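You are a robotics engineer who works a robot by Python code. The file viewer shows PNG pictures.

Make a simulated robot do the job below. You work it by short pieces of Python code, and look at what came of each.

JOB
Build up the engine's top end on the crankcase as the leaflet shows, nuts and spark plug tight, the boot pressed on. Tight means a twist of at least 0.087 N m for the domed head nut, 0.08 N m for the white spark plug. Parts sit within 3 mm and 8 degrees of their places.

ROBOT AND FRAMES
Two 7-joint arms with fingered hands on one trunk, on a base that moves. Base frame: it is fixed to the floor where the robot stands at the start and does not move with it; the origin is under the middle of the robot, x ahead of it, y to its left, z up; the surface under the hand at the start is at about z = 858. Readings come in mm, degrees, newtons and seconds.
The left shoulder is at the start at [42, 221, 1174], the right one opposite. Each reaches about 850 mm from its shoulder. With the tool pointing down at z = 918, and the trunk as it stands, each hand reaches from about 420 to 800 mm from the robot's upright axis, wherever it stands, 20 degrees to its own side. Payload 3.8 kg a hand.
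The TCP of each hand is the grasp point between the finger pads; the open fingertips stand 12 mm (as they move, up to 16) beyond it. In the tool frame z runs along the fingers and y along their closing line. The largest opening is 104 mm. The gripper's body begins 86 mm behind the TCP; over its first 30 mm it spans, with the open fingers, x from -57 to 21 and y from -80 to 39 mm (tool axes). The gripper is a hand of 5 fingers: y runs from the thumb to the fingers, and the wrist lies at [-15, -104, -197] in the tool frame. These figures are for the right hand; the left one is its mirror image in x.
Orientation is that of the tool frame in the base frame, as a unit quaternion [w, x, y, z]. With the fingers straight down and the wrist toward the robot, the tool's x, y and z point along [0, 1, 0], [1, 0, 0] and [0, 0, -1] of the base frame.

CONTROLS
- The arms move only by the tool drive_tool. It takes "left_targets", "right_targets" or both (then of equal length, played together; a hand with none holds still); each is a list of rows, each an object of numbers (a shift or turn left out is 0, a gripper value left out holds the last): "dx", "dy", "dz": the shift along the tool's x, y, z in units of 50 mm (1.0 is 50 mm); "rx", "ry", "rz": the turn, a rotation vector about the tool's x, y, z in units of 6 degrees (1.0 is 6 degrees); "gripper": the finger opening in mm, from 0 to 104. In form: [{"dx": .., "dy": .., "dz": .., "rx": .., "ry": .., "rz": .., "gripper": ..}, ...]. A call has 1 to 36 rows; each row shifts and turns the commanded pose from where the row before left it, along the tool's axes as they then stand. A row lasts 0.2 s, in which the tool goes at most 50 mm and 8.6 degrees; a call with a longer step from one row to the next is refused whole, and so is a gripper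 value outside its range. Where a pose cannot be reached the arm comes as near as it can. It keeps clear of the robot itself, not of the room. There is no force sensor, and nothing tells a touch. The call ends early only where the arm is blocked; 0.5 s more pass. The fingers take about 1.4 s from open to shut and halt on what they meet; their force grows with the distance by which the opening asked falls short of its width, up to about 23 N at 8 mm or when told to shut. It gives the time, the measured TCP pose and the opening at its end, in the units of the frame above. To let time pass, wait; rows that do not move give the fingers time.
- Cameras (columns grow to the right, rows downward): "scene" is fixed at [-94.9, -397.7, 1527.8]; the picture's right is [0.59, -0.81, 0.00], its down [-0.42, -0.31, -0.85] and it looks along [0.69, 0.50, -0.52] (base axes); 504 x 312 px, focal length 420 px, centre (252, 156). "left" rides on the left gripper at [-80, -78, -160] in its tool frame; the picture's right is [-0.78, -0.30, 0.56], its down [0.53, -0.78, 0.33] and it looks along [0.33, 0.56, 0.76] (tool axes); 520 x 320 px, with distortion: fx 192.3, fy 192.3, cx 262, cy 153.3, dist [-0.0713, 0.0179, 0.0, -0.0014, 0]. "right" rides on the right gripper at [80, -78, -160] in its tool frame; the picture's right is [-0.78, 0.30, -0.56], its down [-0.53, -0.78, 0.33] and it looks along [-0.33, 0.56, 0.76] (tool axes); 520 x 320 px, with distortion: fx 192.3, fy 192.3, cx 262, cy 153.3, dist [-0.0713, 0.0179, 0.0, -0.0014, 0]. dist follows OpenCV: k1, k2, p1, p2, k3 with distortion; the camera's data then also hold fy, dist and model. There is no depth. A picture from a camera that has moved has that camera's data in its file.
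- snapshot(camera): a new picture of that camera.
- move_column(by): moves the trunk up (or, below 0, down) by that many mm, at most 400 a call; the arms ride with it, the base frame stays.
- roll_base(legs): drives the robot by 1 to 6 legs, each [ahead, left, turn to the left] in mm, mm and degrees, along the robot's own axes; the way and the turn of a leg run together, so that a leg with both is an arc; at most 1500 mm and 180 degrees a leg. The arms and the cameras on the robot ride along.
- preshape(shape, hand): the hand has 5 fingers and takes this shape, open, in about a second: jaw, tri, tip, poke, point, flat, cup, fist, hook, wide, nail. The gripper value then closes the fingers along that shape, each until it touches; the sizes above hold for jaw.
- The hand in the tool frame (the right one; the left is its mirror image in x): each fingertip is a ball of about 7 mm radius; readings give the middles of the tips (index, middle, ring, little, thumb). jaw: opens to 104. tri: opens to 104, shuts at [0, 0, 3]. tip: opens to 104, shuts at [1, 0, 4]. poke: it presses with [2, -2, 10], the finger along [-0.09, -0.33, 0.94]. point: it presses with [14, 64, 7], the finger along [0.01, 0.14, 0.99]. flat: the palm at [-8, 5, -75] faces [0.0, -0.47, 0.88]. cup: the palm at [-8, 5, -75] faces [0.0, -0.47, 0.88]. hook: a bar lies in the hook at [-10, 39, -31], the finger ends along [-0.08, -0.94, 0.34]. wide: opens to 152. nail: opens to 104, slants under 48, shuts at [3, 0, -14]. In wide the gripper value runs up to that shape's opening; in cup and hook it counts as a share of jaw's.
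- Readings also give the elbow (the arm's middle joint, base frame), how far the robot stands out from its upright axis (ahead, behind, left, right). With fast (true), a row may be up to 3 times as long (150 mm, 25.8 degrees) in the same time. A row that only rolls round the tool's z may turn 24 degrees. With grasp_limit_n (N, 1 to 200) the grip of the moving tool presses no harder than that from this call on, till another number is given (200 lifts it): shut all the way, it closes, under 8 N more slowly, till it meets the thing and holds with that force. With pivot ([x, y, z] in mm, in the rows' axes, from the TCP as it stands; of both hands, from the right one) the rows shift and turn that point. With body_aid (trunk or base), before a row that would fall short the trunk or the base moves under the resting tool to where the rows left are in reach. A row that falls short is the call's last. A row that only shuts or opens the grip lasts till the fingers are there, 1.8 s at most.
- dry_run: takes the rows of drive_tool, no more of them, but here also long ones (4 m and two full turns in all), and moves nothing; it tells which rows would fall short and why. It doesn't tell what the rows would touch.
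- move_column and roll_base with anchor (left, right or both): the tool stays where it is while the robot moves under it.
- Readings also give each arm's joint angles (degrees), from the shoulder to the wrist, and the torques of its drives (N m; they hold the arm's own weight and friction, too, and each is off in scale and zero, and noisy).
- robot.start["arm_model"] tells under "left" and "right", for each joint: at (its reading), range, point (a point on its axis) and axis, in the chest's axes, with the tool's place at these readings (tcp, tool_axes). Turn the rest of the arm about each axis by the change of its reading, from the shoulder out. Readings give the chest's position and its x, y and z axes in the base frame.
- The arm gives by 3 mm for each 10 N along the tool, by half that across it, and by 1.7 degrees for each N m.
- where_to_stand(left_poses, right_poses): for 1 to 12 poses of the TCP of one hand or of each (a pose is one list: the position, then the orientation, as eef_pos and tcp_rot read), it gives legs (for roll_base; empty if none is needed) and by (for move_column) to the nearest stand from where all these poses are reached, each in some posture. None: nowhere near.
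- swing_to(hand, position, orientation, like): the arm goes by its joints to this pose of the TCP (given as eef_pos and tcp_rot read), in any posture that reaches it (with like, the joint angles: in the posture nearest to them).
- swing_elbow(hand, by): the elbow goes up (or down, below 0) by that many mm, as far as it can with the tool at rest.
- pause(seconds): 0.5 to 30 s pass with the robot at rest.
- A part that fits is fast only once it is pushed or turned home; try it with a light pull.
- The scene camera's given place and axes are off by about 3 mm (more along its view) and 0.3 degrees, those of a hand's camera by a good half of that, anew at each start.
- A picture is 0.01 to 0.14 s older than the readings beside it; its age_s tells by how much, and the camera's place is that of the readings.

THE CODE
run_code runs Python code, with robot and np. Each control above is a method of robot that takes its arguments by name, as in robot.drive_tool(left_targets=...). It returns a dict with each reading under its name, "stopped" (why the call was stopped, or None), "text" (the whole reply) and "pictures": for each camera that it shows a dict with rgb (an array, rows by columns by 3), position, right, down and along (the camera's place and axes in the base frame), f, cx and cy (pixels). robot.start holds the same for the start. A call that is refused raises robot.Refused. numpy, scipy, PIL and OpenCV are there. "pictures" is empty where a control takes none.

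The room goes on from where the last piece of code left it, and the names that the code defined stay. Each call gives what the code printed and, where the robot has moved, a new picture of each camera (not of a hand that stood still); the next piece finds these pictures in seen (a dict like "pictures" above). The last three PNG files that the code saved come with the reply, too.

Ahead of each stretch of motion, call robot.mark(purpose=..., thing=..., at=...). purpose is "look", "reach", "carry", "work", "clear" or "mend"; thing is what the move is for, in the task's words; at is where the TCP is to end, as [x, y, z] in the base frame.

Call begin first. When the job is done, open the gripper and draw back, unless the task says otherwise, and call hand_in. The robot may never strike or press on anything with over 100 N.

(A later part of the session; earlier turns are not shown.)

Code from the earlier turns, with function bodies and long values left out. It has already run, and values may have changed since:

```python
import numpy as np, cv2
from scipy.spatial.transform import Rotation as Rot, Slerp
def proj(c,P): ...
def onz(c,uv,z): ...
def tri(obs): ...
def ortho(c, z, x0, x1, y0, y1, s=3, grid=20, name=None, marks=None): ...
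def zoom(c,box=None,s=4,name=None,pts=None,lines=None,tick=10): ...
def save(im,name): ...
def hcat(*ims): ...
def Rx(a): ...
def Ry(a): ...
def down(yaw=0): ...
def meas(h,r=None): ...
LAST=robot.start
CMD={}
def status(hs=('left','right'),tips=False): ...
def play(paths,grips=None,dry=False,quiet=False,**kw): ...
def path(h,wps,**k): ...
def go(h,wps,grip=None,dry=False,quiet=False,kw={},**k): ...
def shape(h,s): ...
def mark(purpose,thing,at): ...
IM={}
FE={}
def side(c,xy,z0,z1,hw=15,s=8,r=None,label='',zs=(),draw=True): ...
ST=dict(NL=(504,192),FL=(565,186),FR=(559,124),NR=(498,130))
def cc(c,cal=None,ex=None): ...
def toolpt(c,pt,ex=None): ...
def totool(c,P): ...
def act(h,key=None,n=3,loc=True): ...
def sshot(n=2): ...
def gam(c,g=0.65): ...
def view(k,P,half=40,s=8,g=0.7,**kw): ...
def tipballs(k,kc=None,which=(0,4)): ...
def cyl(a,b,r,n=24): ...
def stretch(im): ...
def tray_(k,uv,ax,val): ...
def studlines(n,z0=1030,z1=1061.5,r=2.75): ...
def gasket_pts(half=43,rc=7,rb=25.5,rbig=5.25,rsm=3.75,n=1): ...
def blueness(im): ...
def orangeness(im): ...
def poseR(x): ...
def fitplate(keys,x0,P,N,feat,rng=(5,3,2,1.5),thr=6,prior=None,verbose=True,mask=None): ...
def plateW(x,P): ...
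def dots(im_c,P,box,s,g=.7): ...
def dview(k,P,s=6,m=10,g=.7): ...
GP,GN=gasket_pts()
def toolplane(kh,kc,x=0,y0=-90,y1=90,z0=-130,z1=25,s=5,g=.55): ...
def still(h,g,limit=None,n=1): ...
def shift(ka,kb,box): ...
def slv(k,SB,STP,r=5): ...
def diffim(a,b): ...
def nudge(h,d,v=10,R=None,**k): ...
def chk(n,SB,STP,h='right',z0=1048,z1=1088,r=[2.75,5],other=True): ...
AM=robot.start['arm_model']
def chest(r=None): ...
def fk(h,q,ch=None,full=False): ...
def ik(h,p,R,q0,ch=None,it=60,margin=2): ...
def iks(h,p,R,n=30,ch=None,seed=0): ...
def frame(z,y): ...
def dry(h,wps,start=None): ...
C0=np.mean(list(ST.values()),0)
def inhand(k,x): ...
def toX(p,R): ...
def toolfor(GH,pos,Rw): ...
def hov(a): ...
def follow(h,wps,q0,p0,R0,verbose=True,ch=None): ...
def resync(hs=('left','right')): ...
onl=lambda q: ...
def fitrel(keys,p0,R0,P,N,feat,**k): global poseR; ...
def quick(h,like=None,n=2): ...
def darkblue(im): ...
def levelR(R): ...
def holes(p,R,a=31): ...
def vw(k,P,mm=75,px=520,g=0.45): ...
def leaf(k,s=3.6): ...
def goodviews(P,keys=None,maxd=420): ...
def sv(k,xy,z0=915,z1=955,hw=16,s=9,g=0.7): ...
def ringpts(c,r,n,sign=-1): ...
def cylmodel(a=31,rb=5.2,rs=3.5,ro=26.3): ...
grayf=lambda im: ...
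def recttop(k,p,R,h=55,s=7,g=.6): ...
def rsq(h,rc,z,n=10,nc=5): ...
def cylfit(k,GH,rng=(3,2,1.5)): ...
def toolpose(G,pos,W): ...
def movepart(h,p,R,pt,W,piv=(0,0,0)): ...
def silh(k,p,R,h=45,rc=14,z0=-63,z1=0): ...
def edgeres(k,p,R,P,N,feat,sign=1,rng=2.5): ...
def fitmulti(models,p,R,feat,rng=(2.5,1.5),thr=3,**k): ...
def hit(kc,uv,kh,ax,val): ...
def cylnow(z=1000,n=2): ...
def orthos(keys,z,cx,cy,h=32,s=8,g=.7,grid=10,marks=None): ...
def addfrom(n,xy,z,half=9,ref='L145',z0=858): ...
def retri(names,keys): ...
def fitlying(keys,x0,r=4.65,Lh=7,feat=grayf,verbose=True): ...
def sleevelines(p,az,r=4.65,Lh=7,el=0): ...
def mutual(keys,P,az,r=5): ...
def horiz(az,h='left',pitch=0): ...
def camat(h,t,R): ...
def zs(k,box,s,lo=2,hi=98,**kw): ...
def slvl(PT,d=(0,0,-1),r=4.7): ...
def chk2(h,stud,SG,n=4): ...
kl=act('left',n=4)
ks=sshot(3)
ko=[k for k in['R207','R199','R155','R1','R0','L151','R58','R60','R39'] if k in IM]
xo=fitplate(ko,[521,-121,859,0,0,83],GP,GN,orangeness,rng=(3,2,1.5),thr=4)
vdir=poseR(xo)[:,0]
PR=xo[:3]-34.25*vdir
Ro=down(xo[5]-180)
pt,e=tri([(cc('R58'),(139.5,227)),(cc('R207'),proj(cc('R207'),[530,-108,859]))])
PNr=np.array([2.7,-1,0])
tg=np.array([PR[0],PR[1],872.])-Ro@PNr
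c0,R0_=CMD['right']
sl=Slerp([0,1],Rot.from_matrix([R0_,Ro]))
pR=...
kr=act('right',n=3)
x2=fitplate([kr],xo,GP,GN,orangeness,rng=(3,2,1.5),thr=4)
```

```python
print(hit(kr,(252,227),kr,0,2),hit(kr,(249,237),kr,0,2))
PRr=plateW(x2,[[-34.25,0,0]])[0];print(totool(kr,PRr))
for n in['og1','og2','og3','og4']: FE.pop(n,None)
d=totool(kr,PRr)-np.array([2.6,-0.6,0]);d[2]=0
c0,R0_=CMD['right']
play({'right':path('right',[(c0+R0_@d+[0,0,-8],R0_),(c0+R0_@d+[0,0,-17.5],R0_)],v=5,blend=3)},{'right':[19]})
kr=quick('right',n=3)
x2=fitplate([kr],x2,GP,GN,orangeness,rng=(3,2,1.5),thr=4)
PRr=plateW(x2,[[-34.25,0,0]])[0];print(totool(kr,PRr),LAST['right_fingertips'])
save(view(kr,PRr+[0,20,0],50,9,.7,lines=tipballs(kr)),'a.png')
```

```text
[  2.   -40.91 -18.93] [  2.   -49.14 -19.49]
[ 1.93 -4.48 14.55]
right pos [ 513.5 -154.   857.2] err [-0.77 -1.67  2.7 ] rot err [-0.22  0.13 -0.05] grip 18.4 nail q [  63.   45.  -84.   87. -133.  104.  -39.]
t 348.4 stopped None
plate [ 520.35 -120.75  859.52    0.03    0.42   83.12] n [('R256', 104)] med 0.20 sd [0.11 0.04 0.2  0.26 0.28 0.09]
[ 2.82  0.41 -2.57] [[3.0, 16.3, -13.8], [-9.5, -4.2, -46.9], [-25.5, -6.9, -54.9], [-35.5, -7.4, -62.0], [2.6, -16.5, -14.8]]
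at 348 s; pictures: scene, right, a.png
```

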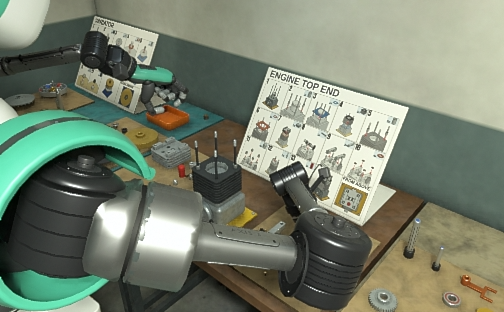

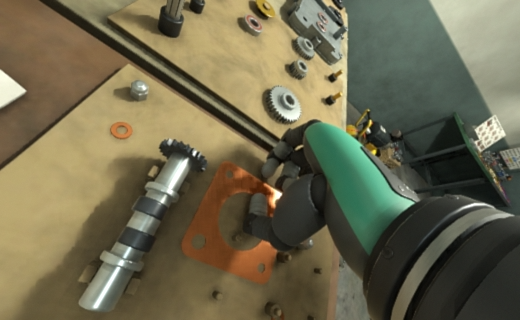

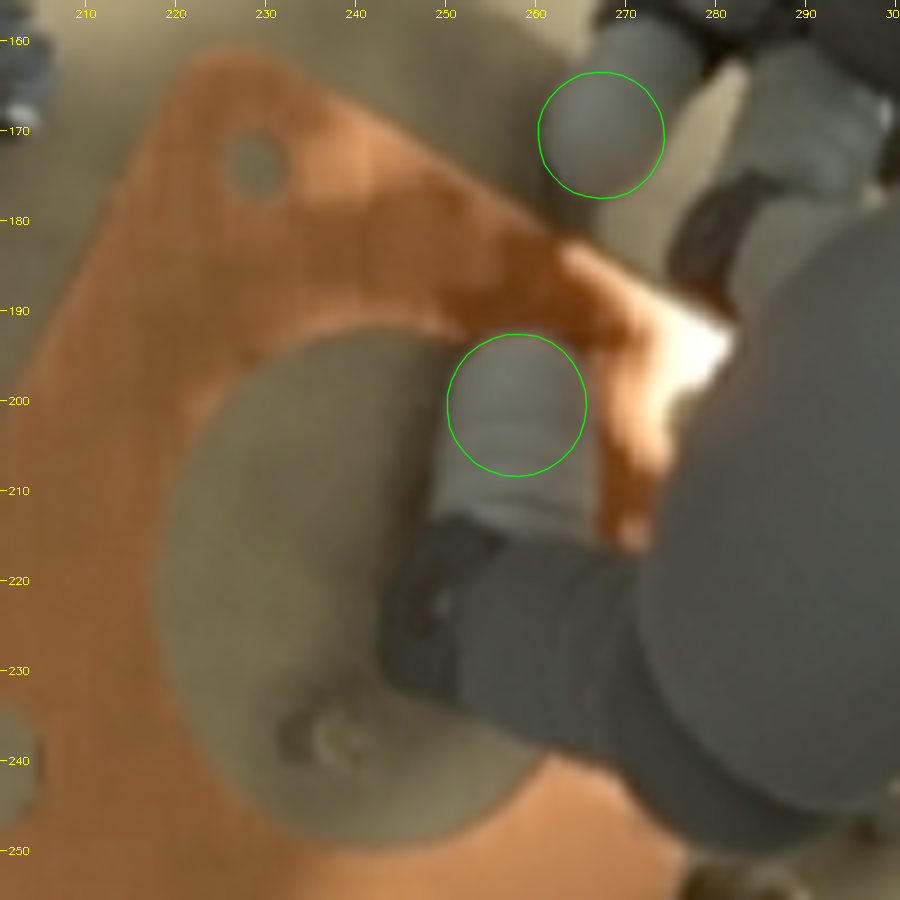

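```python
import inspect
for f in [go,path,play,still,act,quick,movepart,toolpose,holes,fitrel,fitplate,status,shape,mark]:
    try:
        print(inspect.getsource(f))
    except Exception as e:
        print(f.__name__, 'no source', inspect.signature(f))
status()
```

```text
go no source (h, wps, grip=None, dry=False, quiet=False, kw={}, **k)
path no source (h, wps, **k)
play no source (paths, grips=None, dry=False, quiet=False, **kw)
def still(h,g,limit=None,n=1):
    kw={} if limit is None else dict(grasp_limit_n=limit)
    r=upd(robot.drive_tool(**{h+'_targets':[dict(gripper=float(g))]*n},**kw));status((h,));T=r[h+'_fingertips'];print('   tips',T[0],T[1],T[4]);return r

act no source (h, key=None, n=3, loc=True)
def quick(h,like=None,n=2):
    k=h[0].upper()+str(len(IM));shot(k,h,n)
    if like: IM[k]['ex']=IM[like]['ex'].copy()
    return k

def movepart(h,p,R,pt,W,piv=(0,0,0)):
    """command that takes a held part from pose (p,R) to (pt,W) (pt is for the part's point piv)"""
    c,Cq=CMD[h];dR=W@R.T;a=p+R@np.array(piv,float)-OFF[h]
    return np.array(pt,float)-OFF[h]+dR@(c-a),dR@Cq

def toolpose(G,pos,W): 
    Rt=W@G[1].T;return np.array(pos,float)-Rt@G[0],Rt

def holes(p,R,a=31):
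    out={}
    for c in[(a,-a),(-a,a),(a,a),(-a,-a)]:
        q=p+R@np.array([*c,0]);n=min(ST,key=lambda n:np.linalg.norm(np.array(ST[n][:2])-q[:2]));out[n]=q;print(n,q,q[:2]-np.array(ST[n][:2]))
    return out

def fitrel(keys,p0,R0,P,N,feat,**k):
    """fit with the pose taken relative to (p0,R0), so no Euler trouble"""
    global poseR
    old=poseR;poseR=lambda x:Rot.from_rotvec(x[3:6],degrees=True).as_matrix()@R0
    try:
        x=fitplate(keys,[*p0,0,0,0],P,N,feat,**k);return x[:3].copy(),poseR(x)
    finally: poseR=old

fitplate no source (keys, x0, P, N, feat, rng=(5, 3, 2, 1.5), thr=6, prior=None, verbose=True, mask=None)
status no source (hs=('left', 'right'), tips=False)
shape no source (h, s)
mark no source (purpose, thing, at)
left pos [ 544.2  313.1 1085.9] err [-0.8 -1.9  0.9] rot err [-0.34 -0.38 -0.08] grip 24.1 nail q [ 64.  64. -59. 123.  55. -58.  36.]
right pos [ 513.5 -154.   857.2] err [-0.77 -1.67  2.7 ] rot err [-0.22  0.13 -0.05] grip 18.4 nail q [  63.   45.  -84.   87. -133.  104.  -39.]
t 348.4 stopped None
at 348 s; pictures: none, as the robot has not moved
```

```python
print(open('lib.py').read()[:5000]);print('####');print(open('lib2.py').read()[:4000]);print('####');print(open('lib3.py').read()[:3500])
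print(kr,x2, IM[kr]['tips'])
save(zoom(gam(kr,.8),(130,60,400,320),s=4),'a.png')
```

```text
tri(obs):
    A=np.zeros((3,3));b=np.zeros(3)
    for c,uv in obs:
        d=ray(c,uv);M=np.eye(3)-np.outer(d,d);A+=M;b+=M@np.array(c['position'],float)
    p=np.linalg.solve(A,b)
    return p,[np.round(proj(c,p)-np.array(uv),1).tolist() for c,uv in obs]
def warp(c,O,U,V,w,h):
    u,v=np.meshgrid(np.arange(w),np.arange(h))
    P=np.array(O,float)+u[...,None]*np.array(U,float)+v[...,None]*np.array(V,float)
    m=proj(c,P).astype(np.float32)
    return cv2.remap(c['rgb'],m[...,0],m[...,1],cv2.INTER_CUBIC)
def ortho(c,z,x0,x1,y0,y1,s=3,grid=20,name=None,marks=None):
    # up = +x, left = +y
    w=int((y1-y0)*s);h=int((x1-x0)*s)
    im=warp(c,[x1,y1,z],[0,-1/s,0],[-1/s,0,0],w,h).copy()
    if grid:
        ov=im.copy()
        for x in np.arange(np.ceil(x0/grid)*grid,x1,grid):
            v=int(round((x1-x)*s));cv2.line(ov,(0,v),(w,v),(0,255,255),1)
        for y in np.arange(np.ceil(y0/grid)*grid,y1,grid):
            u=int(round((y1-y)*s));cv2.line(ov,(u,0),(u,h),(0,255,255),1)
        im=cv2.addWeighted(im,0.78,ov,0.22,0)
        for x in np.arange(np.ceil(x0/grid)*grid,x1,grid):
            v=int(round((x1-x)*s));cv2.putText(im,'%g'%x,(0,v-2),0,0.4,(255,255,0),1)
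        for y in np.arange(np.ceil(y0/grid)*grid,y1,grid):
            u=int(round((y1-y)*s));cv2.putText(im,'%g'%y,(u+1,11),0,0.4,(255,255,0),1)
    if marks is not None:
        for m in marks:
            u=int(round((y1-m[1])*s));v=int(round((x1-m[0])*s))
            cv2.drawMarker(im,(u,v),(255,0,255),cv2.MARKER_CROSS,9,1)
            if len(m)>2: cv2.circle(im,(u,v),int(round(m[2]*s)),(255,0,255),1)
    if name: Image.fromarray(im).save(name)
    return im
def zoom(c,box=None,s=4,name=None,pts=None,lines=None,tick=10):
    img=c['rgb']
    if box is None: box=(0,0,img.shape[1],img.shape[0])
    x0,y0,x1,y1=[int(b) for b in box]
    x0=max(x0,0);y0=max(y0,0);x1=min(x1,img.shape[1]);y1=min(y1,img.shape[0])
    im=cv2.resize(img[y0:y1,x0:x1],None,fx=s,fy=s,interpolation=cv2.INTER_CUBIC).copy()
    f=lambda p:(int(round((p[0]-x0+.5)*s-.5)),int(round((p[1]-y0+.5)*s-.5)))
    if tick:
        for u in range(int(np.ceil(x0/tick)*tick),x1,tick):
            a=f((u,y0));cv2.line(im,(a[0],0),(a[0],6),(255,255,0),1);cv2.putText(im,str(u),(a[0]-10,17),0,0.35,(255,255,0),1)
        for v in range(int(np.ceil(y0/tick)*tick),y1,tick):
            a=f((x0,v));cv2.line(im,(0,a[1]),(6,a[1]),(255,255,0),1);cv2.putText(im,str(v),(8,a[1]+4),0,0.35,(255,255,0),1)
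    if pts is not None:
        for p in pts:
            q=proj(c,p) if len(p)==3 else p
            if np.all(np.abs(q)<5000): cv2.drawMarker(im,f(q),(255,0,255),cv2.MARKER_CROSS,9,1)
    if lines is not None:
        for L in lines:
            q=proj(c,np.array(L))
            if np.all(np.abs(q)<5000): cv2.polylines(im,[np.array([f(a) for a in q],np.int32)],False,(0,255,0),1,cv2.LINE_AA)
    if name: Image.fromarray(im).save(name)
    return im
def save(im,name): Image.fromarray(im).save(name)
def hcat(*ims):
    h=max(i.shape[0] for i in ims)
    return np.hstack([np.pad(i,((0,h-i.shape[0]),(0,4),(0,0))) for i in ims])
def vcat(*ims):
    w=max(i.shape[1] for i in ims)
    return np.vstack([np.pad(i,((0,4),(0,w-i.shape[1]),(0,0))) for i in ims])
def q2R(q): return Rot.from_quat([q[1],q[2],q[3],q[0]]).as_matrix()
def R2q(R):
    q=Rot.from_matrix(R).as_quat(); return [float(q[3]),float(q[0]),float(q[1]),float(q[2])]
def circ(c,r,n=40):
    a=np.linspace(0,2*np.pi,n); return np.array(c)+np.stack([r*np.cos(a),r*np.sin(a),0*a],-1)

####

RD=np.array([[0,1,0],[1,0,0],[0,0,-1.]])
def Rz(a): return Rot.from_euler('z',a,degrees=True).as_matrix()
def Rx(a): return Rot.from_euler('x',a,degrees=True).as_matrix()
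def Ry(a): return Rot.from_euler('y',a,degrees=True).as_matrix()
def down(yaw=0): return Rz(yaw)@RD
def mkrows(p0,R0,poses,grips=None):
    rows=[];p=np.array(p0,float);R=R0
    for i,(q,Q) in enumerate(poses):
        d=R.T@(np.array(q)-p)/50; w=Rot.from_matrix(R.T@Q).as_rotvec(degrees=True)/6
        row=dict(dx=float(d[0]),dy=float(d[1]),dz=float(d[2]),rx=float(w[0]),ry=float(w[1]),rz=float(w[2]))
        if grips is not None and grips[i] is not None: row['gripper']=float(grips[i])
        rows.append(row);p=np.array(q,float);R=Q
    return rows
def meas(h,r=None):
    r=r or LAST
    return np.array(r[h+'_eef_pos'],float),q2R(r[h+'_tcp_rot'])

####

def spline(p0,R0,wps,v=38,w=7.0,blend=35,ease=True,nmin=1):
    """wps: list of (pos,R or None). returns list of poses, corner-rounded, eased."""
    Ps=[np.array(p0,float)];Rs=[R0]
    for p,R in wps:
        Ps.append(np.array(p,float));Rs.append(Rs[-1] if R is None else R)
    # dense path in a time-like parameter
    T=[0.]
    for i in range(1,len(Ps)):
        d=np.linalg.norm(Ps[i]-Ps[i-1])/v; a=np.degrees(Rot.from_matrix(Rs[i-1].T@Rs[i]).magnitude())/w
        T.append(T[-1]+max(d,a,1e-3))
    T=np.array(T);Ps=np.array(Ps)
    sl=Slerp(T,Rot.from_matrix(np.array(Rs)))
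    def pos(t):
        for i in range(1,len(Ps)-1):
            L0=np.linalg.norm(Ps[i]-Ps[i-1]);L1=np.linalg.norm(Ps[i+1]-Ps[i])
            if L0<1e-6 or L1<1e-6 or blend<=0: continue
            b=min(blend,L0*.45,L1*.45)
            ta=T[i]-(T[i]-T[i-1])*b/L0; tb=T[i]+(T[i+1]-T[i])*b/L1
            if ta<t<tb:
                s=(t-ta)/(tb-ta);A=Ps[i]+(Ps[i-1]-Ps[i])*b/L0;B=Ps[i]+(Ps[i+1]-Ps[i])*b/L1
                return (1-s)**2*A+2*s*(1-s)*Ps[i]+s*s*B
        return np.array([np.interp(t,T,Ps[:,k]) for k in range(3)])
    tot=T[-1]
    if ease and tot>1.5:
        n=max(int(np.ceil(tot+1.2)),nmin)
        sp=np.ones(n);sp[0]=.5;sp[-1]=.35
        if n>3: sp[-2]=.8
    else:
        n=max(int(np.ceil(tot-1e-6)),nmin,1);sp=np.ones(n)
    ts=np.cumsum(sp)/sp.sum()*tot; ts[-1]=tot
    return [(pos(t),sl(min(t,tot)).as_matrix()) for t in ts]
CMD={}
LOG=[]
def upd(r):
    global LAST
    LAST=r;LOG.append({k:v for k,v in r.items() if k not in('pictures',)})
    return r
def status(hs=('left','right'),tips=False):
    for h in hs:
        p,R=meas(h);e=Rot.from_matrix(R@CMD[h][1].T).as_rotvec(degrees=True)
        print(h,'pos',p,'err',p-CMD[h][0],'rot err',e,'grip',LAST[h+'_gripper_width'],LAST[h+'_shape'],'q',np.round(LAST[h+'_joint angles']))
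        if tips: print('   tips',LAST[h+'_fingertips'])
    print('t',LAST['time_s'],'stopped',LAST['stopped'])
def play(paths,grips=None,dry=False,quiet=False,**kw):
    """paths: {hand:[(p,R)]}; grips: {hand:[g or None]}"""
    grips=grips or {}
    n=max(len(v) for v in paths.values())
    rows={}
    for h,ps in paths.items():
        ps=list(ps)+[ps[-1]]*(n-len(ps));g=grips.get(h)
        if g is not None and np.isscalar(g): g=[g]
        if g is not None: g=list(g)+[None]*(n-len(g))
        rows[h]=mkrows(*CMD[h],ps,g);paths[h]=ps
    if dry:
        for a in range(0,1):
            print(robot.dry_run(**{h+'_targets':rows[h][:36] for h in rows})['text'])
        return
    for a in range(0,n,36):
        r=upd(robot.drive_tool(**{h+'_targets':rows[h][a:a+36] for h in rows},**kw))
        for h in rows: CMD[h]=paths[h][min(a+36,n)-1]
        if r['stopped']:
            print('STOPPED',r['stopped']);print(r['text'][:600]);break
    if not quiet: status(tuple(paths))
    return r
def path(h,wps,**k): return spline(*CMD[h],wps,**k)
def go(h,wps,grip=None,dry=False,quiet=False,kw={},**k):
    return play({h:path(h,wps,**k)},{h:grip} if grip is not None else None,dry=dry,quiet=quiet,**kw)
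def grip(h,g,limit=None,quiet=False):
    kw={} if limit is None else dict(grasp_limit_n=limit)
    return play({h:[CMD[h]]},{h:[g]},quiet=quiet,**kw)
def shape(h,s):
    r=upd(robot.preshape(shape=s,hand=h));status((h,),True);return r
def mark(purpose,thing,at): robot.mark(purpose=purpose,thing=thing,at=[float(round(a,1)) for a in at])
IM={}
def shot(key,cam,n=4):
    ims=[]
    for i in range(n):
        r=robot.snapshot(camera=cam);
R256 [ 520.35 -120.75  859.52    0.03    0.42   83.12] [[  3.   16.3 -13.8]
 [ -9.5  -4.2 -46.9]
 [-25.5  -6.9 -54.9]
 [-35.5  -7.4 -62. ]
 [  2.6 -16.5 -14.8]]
at 348 s; pictures: a.png
```

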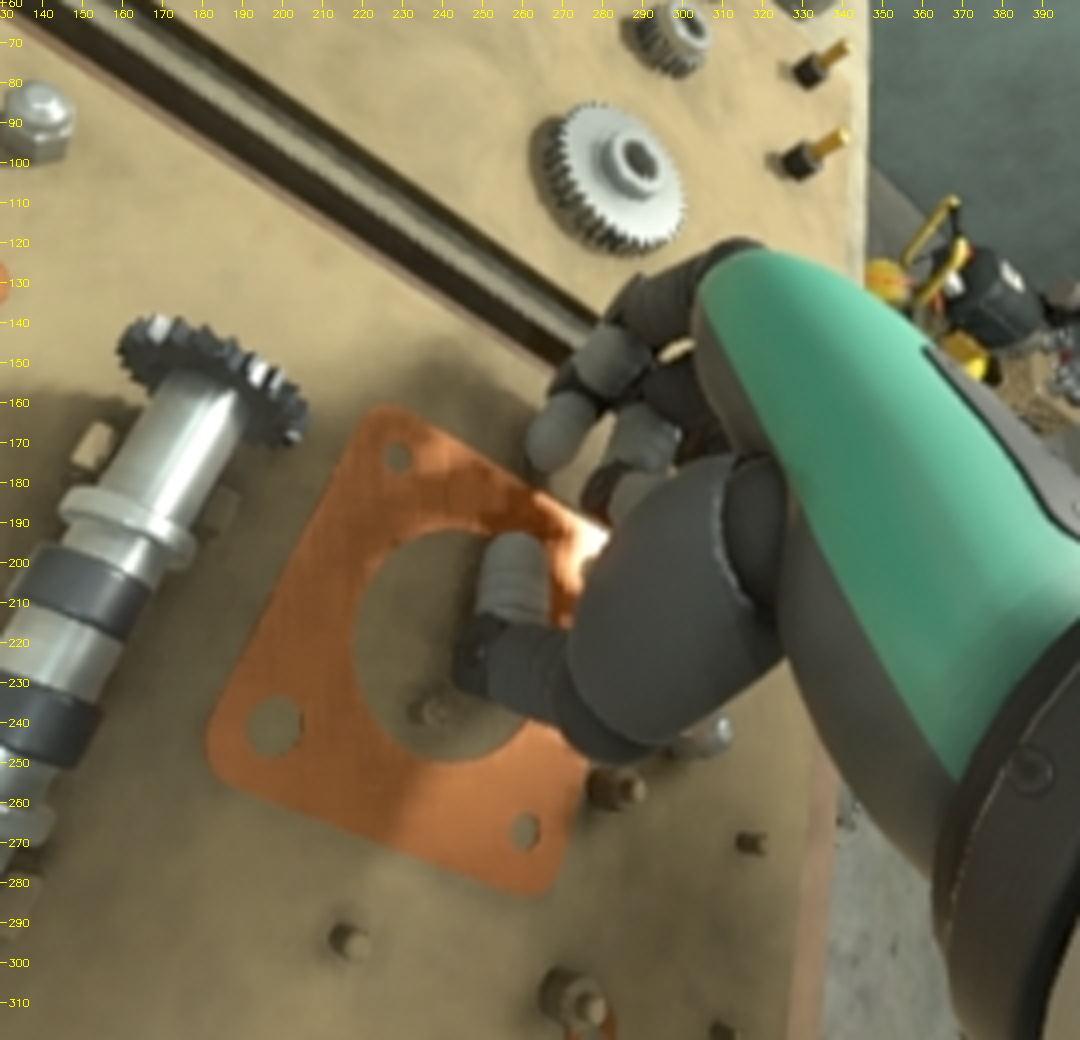

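```python
p,R=CMD['right'];t=p+R@np.array([0,.8,0])+[0,0,-5.5]
mark('reach','orange gasket',t)
go('right',[(t,None)],v=3,ease=False)
kr=quick('right');x2=fitplate([kr],x2,GP,GN,orangeness)
rim=plateW(x2,[[-34.25,0,0]])[0];print('rim in tool',totool(kr,rim),'tray z in tool',totool(kr,rim-[0,0,1.5]))
print(LAST['right_fingertips'])
save(zoom(gam(kr,.8),(190,140,320,270),s=7),'a.png')
```

```text
right pos [ 511.7 -156.9  851.4] err [-2.48 -3.77  2.4 ] rot err [-0.21  0.24 -0.05] grip 19.3 nail q [  63.   45.  -84.   87. -133.  104.  -39.]
t 349.1 stopped None
plate [ 519.34 -122.8   859.37   -0.45   -0.27   83.08] n [('R257', 111)] med 0.20 sd [0.1  0.04 0.19 0.23 0.25 0.08]
rim in tool [ 3.48 -0.51 -7.81] tray z in tool [ 3.48 -0.52 -6.31]
[[3.1, 16.6, -13.7], [-9.5, -4.2, -46.9], [-25.5, -6.9, -54.9], [-35.5, -7.4, -62.0], [2.6, -16.5, -14.8]]
at 349 s; pictures: scene, right, a.png
```

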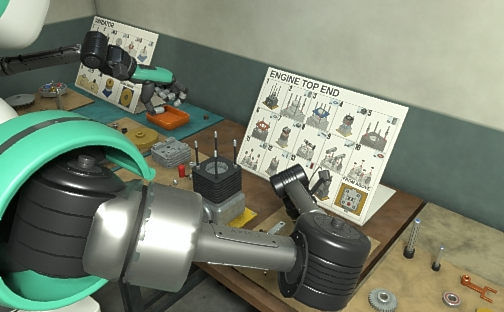

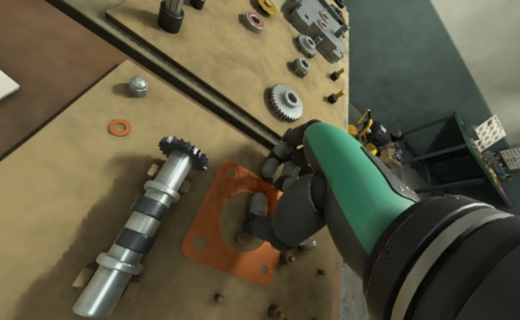

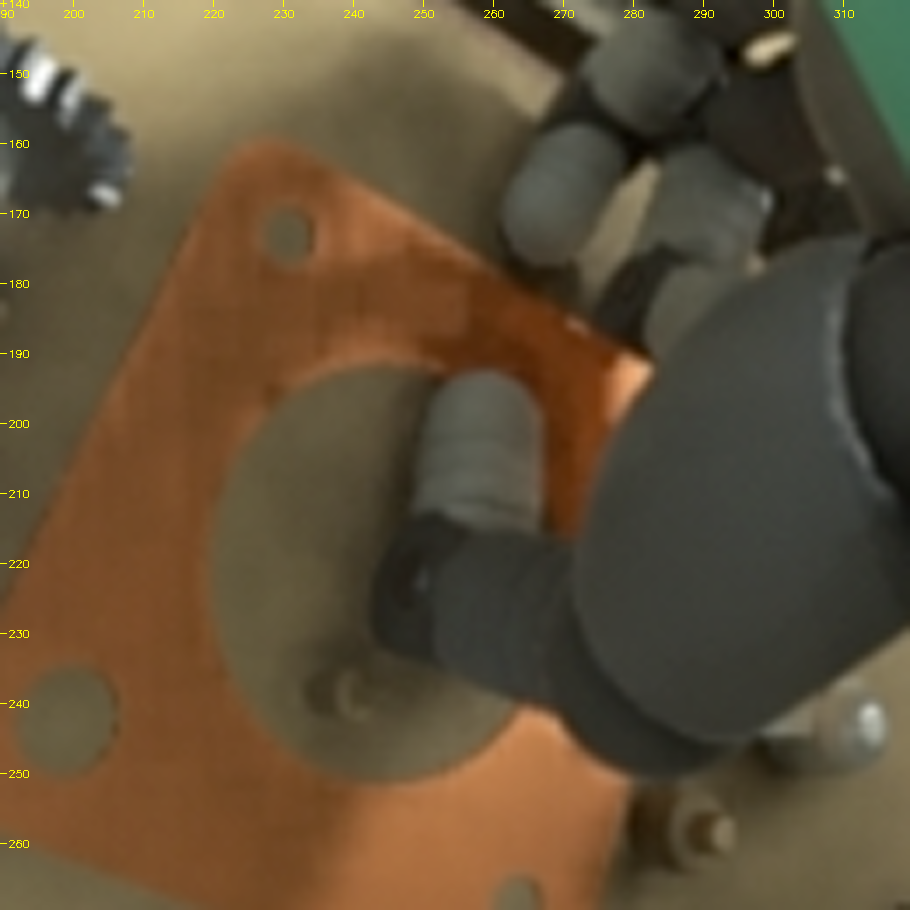

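```python
still('right',0,5,2)
kr=quick('right');x3=fitplate([kr],x2,GP,GN,orangeness)
rim=plateW(x3,[[-34.25,0,0]])[0];print('rim in tool',totool(kr,rim))
save(zoom(gam(kr,.8),(190,140,320,270),s=7),'a.png')
```

```text
right pos [ 514.  -156.1  851.3] err [-0.18 -2.97  2.3 ] rot err [-0.22  0.13 -0.05] grip 4.0 nail q [  63.   45.  -84.   87. -133.  104.  -39.]
t 350.4 stopped None
   tips [4.4, 7.8, -14.1] [-8.3, -3.7, -47.4] [1.8, -10.3, -14.9]
plate [ 521.33 -121.06  858.41   -0.1     0.05   83.68] n [('R258', 106)] med 0.22 sd [0.1  0.04 0.19 0.24 0.28 0.09]
rim in tool [ 3.42 -1.4  -7.14]
at 350 s; pictures: scene, right, a.png
```

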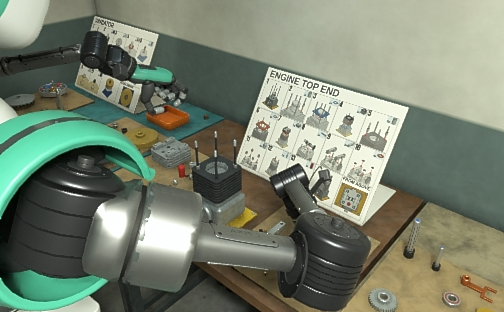

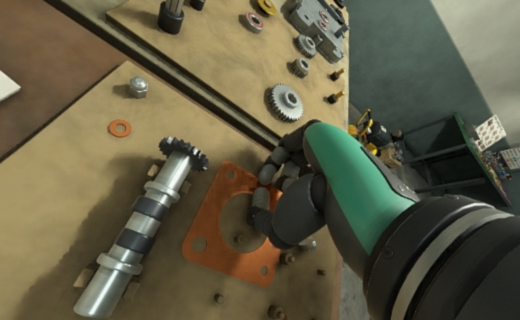

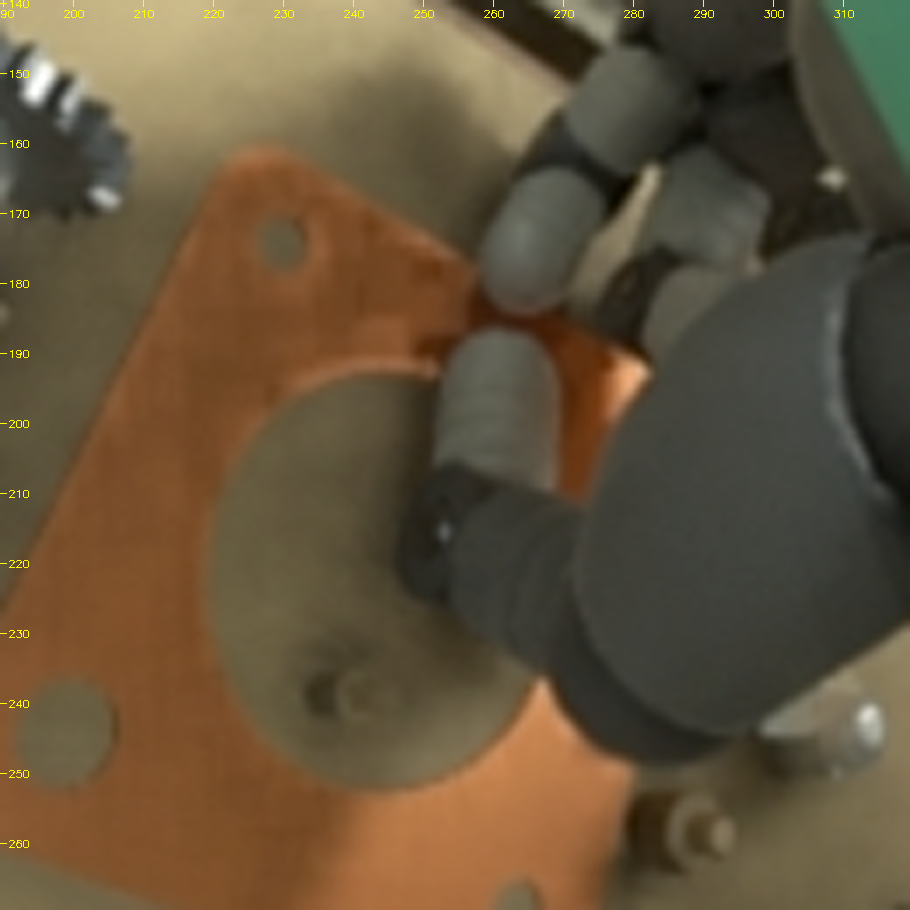

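```python
p,R=CMD['right'];t=p+[0,0,10]
mark('carry','orange gasket',t)
go('right',[(t,None)],v=5,ease=False)
kr=quick('right');print(LAST['right_fingertips'])
save(zoom(gam(kr,.8),(170,130,320,300),s=6),'a.png')
for dz in(0,8):
    x4=fitplate([kr],x3+[0,0,dz,0,0,0],GP,GN,orangeness)
    rim=plateW(x4,[[-34.25,0,0]])[0];print('rim in tool',totool(kr,rim))
```

```text
right pos [ 513.1 -155.9  860. ] err [-1.08 -2.77  1.  ] rot err [-0.22  0.13 -0.05] grip 0.1 nail q [  64.   45.  -84.   88. -133.  104.  -39.]
t 351.3 stopped None
[[3.7, 4.8, -14.0], [-7.4, -4.3, -50.6], [-25.2, -6.5, -59.6], [-36.7, -7.9, -65.3], [2.3, -6.7, -14.5]]
plate [ 520.29 -121.43  858.15   -0.19   -0.1    83.67] n [('R259', 102)] med 0.19 sd [0.1  0.04 0.2  0.27 0.34 0.09]
rim in tool [ 3.34 -0.86  1.91]
plate [ 520.27 -121.43  858.11   -0.13   -0.01   83.67] n [('R259', 102)] med 0.19 sd [0.1  0.04 0.2  0.27 0.34 0.09]
rim in tool [ 3.31 -0.85  1.89]
at 351 s; pictures: scene, right, a.png
```

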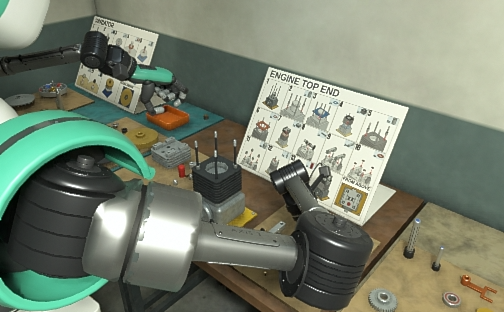

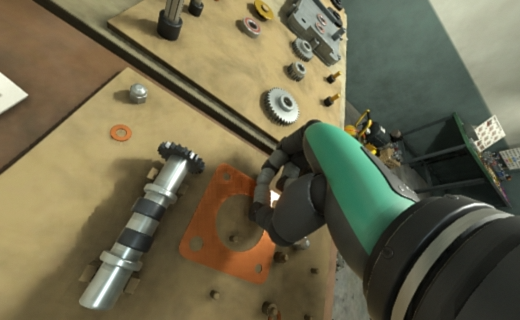

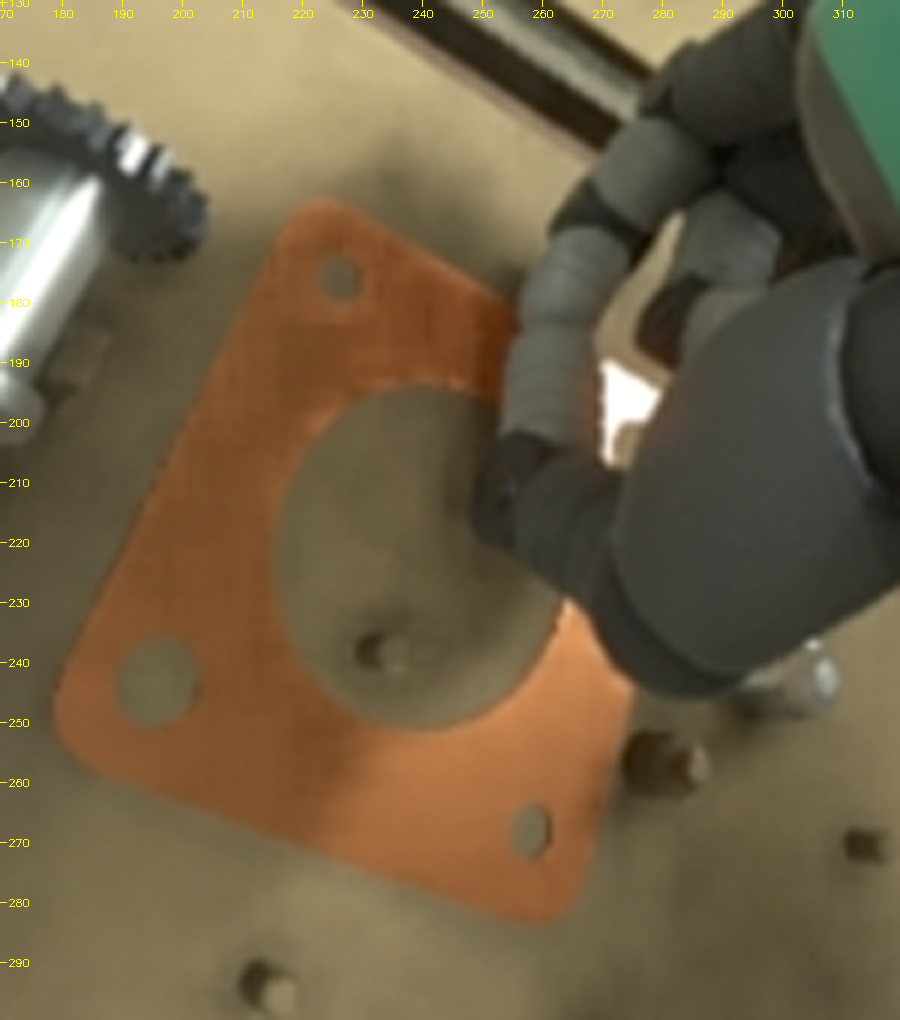

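```python
p,R=CMD['right'];print(p);t=np.array([p[0],p[1],846.0])
mark('mend','orange gasket',t)
play({'right':[(p,R),(p-[0,0,1],R)]+[(np.array([p[0],p[1],z]),R) for z in(854,850,847.5,846)]},{'right':[21]})
kr=quick('right');x2=fitplate([kr],x3,GP,GN,orangeness)
rim=plateW(x2,[[-34.25,0,0]])[0];print('rim in tool',totool(kr,rim))
print(LAST['right_fingertips'])
save(zoom(gam(kr,.8),(190,140,320,270),s=7),'a.png')
```

```text
[ 514.18 -153.13  859.  ]
right pos [ 512.4 -155.9  850.7] err [-1.78 -2.77  4.7 ] rot err [-0.34  0.02 -0.16] grip 21.8 nail q [  63.   45.  -84.   86. -134.  103.  -39.]
t 353.6 stopped None
plate [ 519.96 -120.76  859.23   -0.13    0.15   83.65] n [('R260', 110)] med 0.20 sd [0.1  0.04 0.19 0.24 0.25 0.08]
rim in tool [ 3.63 -1.52 -8.62]
[[2.2, 16.4, -13.4], [-8.7, -4.0, -47.5], [-24.7, -6.4, -53.9], [-36.2, -8.1, -61.5], [2.4, -18.1, -14.4]]
at 354 s; pictures: scene, right, a.png
```

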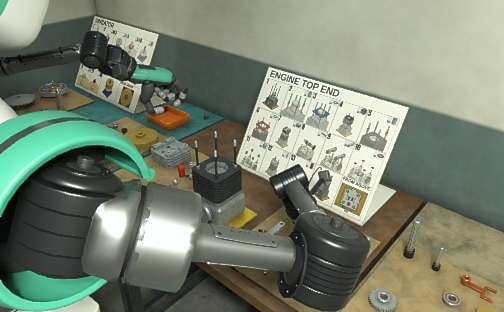

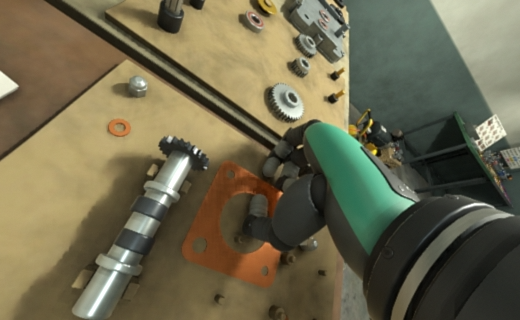

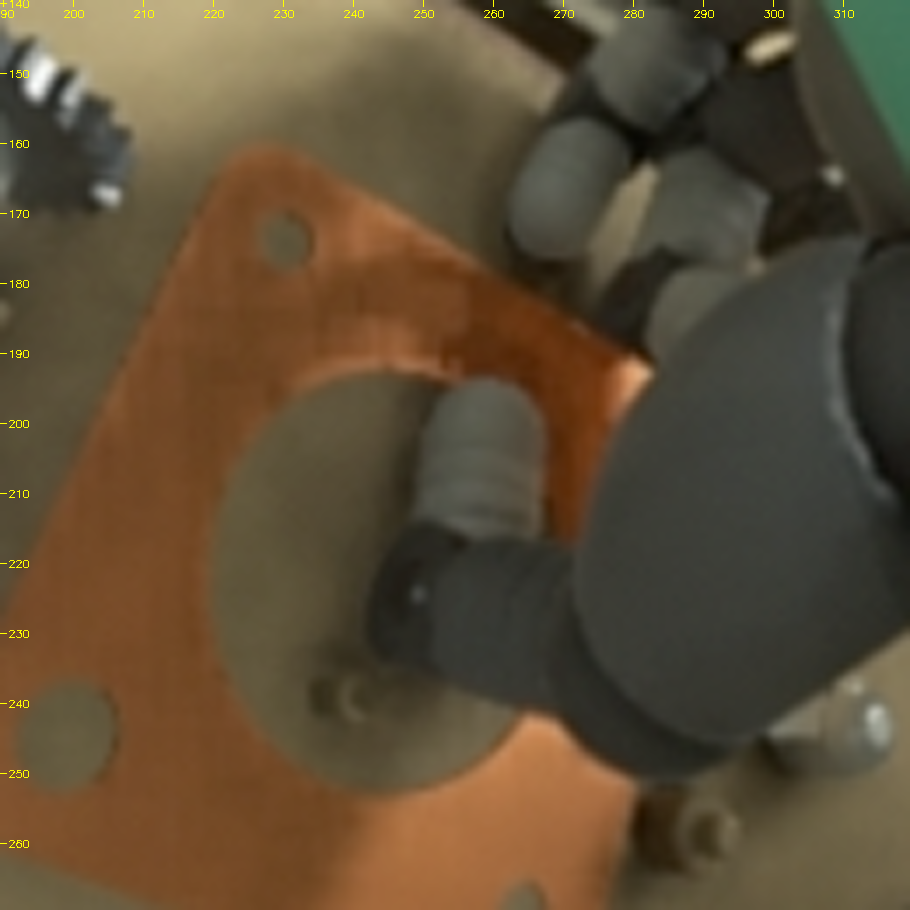

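```python
p,R=CMD['right'];R2=R@Rx(-2.2)
go('right',[(p+[0,0,-.7]+R@np.array([0,-.4,0]),R2)],ease=False)
T=np.array(LAST['right_fingertips']);pm,Rm=meas('right');print('tips world z',(pm+T[[0,4]]@Rm.T))
still('right',0,5,1)
T=np.array(LAST['right_fingertips']);pm,Rm=meas('right');print('tips world z',(pm+T[[0,4]]@Rm.T))
kr=quick('right');x3=fitplate([kr],x2,GP,GN,orangeness)
rim=plateW(x3,[[-34.25,0,0]])[0];print('rim in tool',totool(kr,rim))
save(zoom(gam(kr,.8),(190,140,320,270),s=7),'a.png')
```

```text
right pos [ 513.4 -153.4  850.5] err [-0.83 -0.67  5.2 ] rot err [-0.23 -0.24 -0.16] grip 20.9 nail q [  63.   43.  -85.   86. -135.  105.  -38.]
t 354.3 stopped None
tips world z [[ 515.01 -171.47  864.47]
 [ 517.36 -135.66  864.36]]
right pos [ 513.6 -154.4  851.1] err [-0.63 -1.67  5.8 ] rot err [-0.11 -0.24 -0.16] grip 14.8 nail q [  63.   43.  -85.   86. -135.  105.  -38.]
t 355.0 stopped None
   tips [3.1, 13.9, -13.3] [-9.0, -4.5, -47.4] [2.3, -15.5, -14.8]
tips world z [[ 514.96 -168.03  864.96]
 [ 517.81 -138.72  865.28]]
plate [ 520.52 -120.58  859.2    -0.28   -0.21   83.74] n [('R261', 108)] med 0.21 sd [0.11 0.05 0.2  0.24 0.24 0.08]
rim in tool [ 3.25  0.16 -7.95]
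at 355 s; pictures: scene, right, a.png
```

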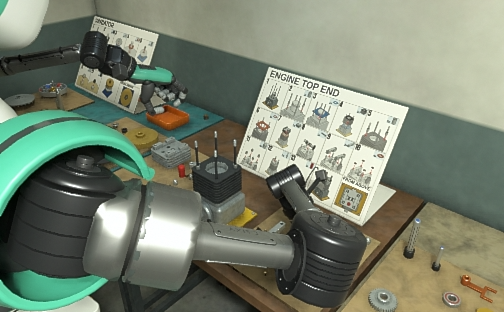

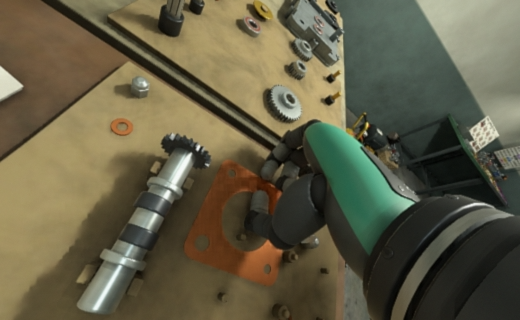

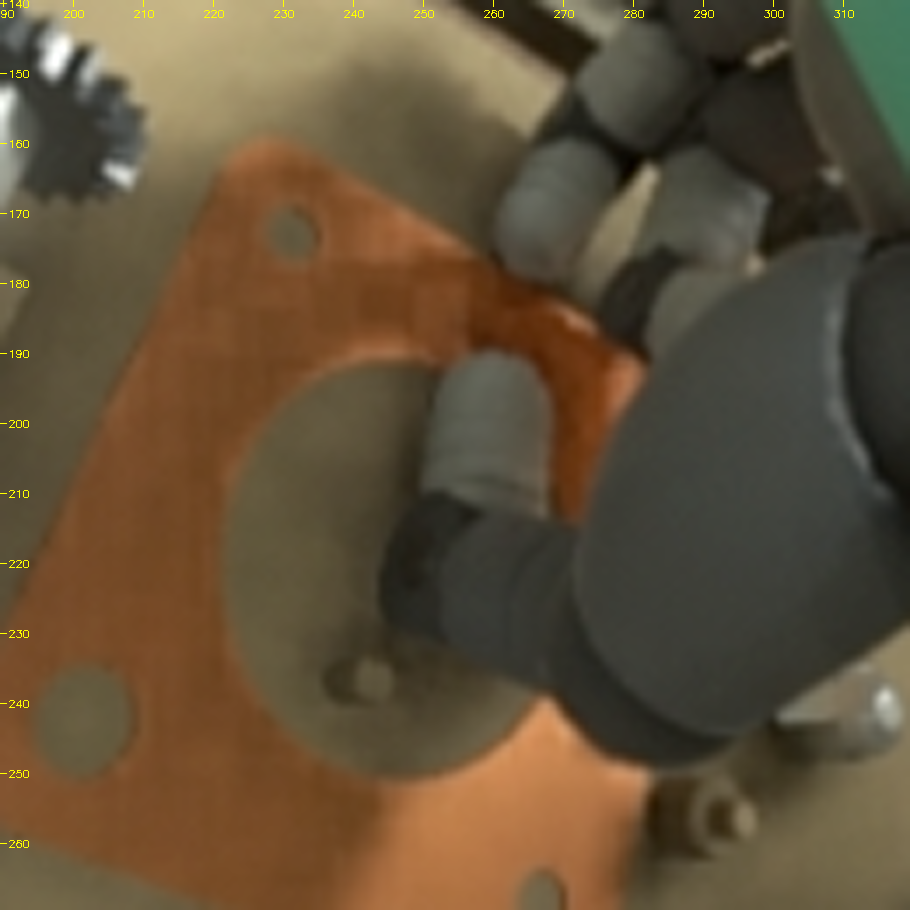

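```python
still('right',0,5,2)
T=np.array(LAST['right_fingertips']);pm,Rm=meas('right');print('tips world z',(pm+T[[0,4]]@Rm.T))
kr=quick('right');x3=fitplate([kr],x2,GP,GN,orangeness)
rim=plateW(x3,[[-34.25,0,0]])[0];print('rim in tool',totool(kr,rim))
save(zoom(gam(kr,.8),(230,150,300,230),s=12),'a.png')
```

```text
right pos [ 513.  -154.6  850.5] err [-1.23 -1.87  5.2 ] rot err [-0.11 -0.24 -0.16] grip 14.4 nail q [  63.   43.  -85.   86. -135.  105.  -38.]
t 355.9 stopped None
   tips [2.3, 13.8, -13.9] [-8.3, -4.3, -55.4] [3.0, -14.7, -16.7]
tips world z [[ 513.58 -168.01  864.95]
 [ 517.8  -139.73  866.62]]
plate [ 520.52 -120.7   859.45   -0.69   -0.47   83.83] n [('R262', 105)] med 0.21 sd [0.1  0.05 0.19 0.24 0.27 0.09]
rim in tool [ 3.91  0.02 -8.65]
at 356 s; pictures: scene, a.png
```

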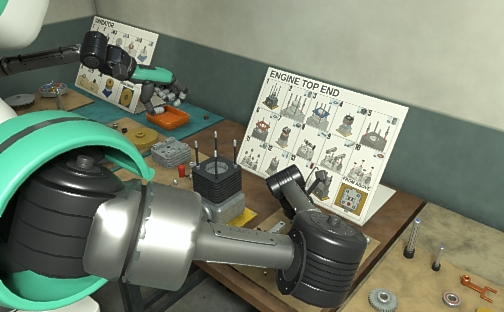

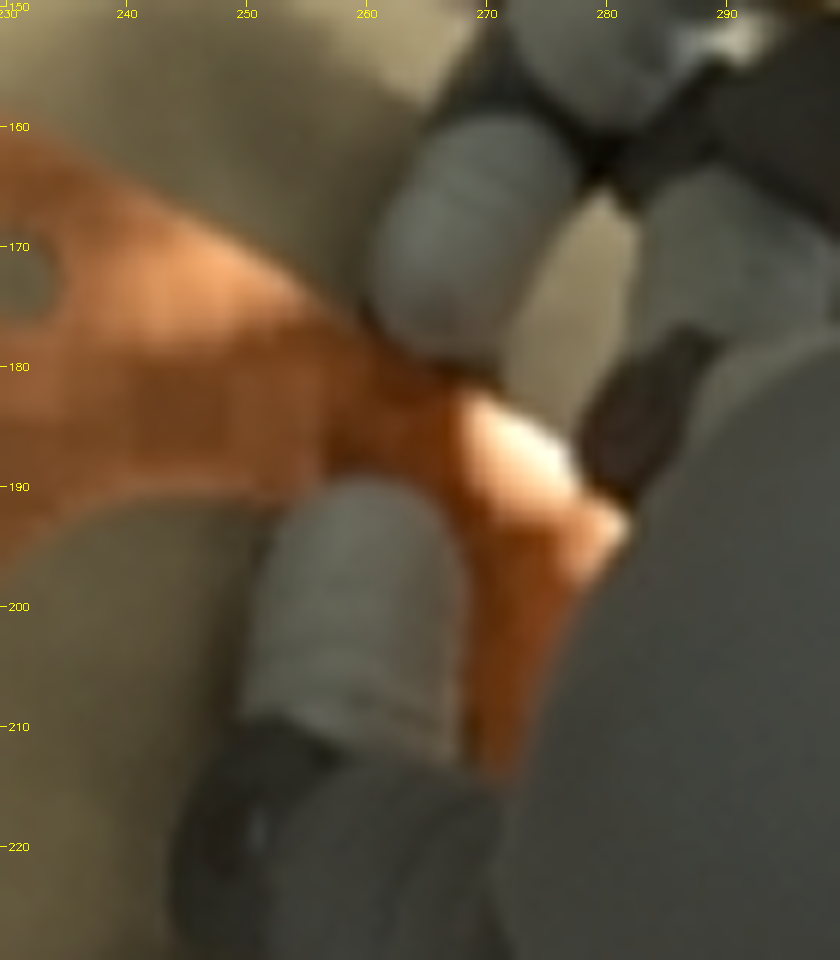

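```python
p,R=CMD['right'];t=p+[0,0,16]
mark('carry','orange gasket',t)
go('right',[(t,None)],v=6,ease=False)
kr=quick('right');print(LAST['right_fingertips'])
save(zoom(gam(kr,.8),(170,130,320,300),s=6),'a.png')
for x0 in(x3,x3+[0,0,11,0,0,0],x3+[0,0,6,0,9,0]):
    x4=fitplate([kr],x0,GP,GN,orangeness)
    rim=plateW(x4,[[-34.25,0,0]])[0];print('rim in tool',totool(kr,rim))
```

```text
right pos [ 514.7 -154.   864.5] err [ 0.47 -1.27  3.2 ] rot err [-0.1  -0.01 -0.05] grip 7.8 nail q [  64.   44.  -85.   87. -134.  106.  -38.]
t 357.0 stopped None
[[3.6, 9.8, -13.5], [-9.0, -3.4, -52.3], [-25.0, -7.5, -59.5], [-37.4, -7.9, -65.0], [2.4, -12.1, -17.0]]
plate [ 521.29 -121.59  860.04   -0.32   -0.15   85.63] n [('R263', 101)] med 0.21 sd [0.11 0.05 0.21 0.29 0.35 0.1 ]
rim in tool [4.14 1.04 4.62]
plate [ 521.28 -121.59  860.05   -0.29   -0.11   85.62] n [('R263', 101)] med 0.22 sd [0.11 0.05 0.21 0.29 0.35 0.1 ]
rim in tool [4.13 1.04 4.59]
plate [ 521.28 -121.59  860.03   -0.31   -0.13   85.64] n [('R263', 101)] med 0.21 sd [0.11 0.05 0.21 0.29 0.35 0.1 ]
rim in tool [4.14 1.04 4.62]
at 357 s; pictures: scene, right, a.png
```

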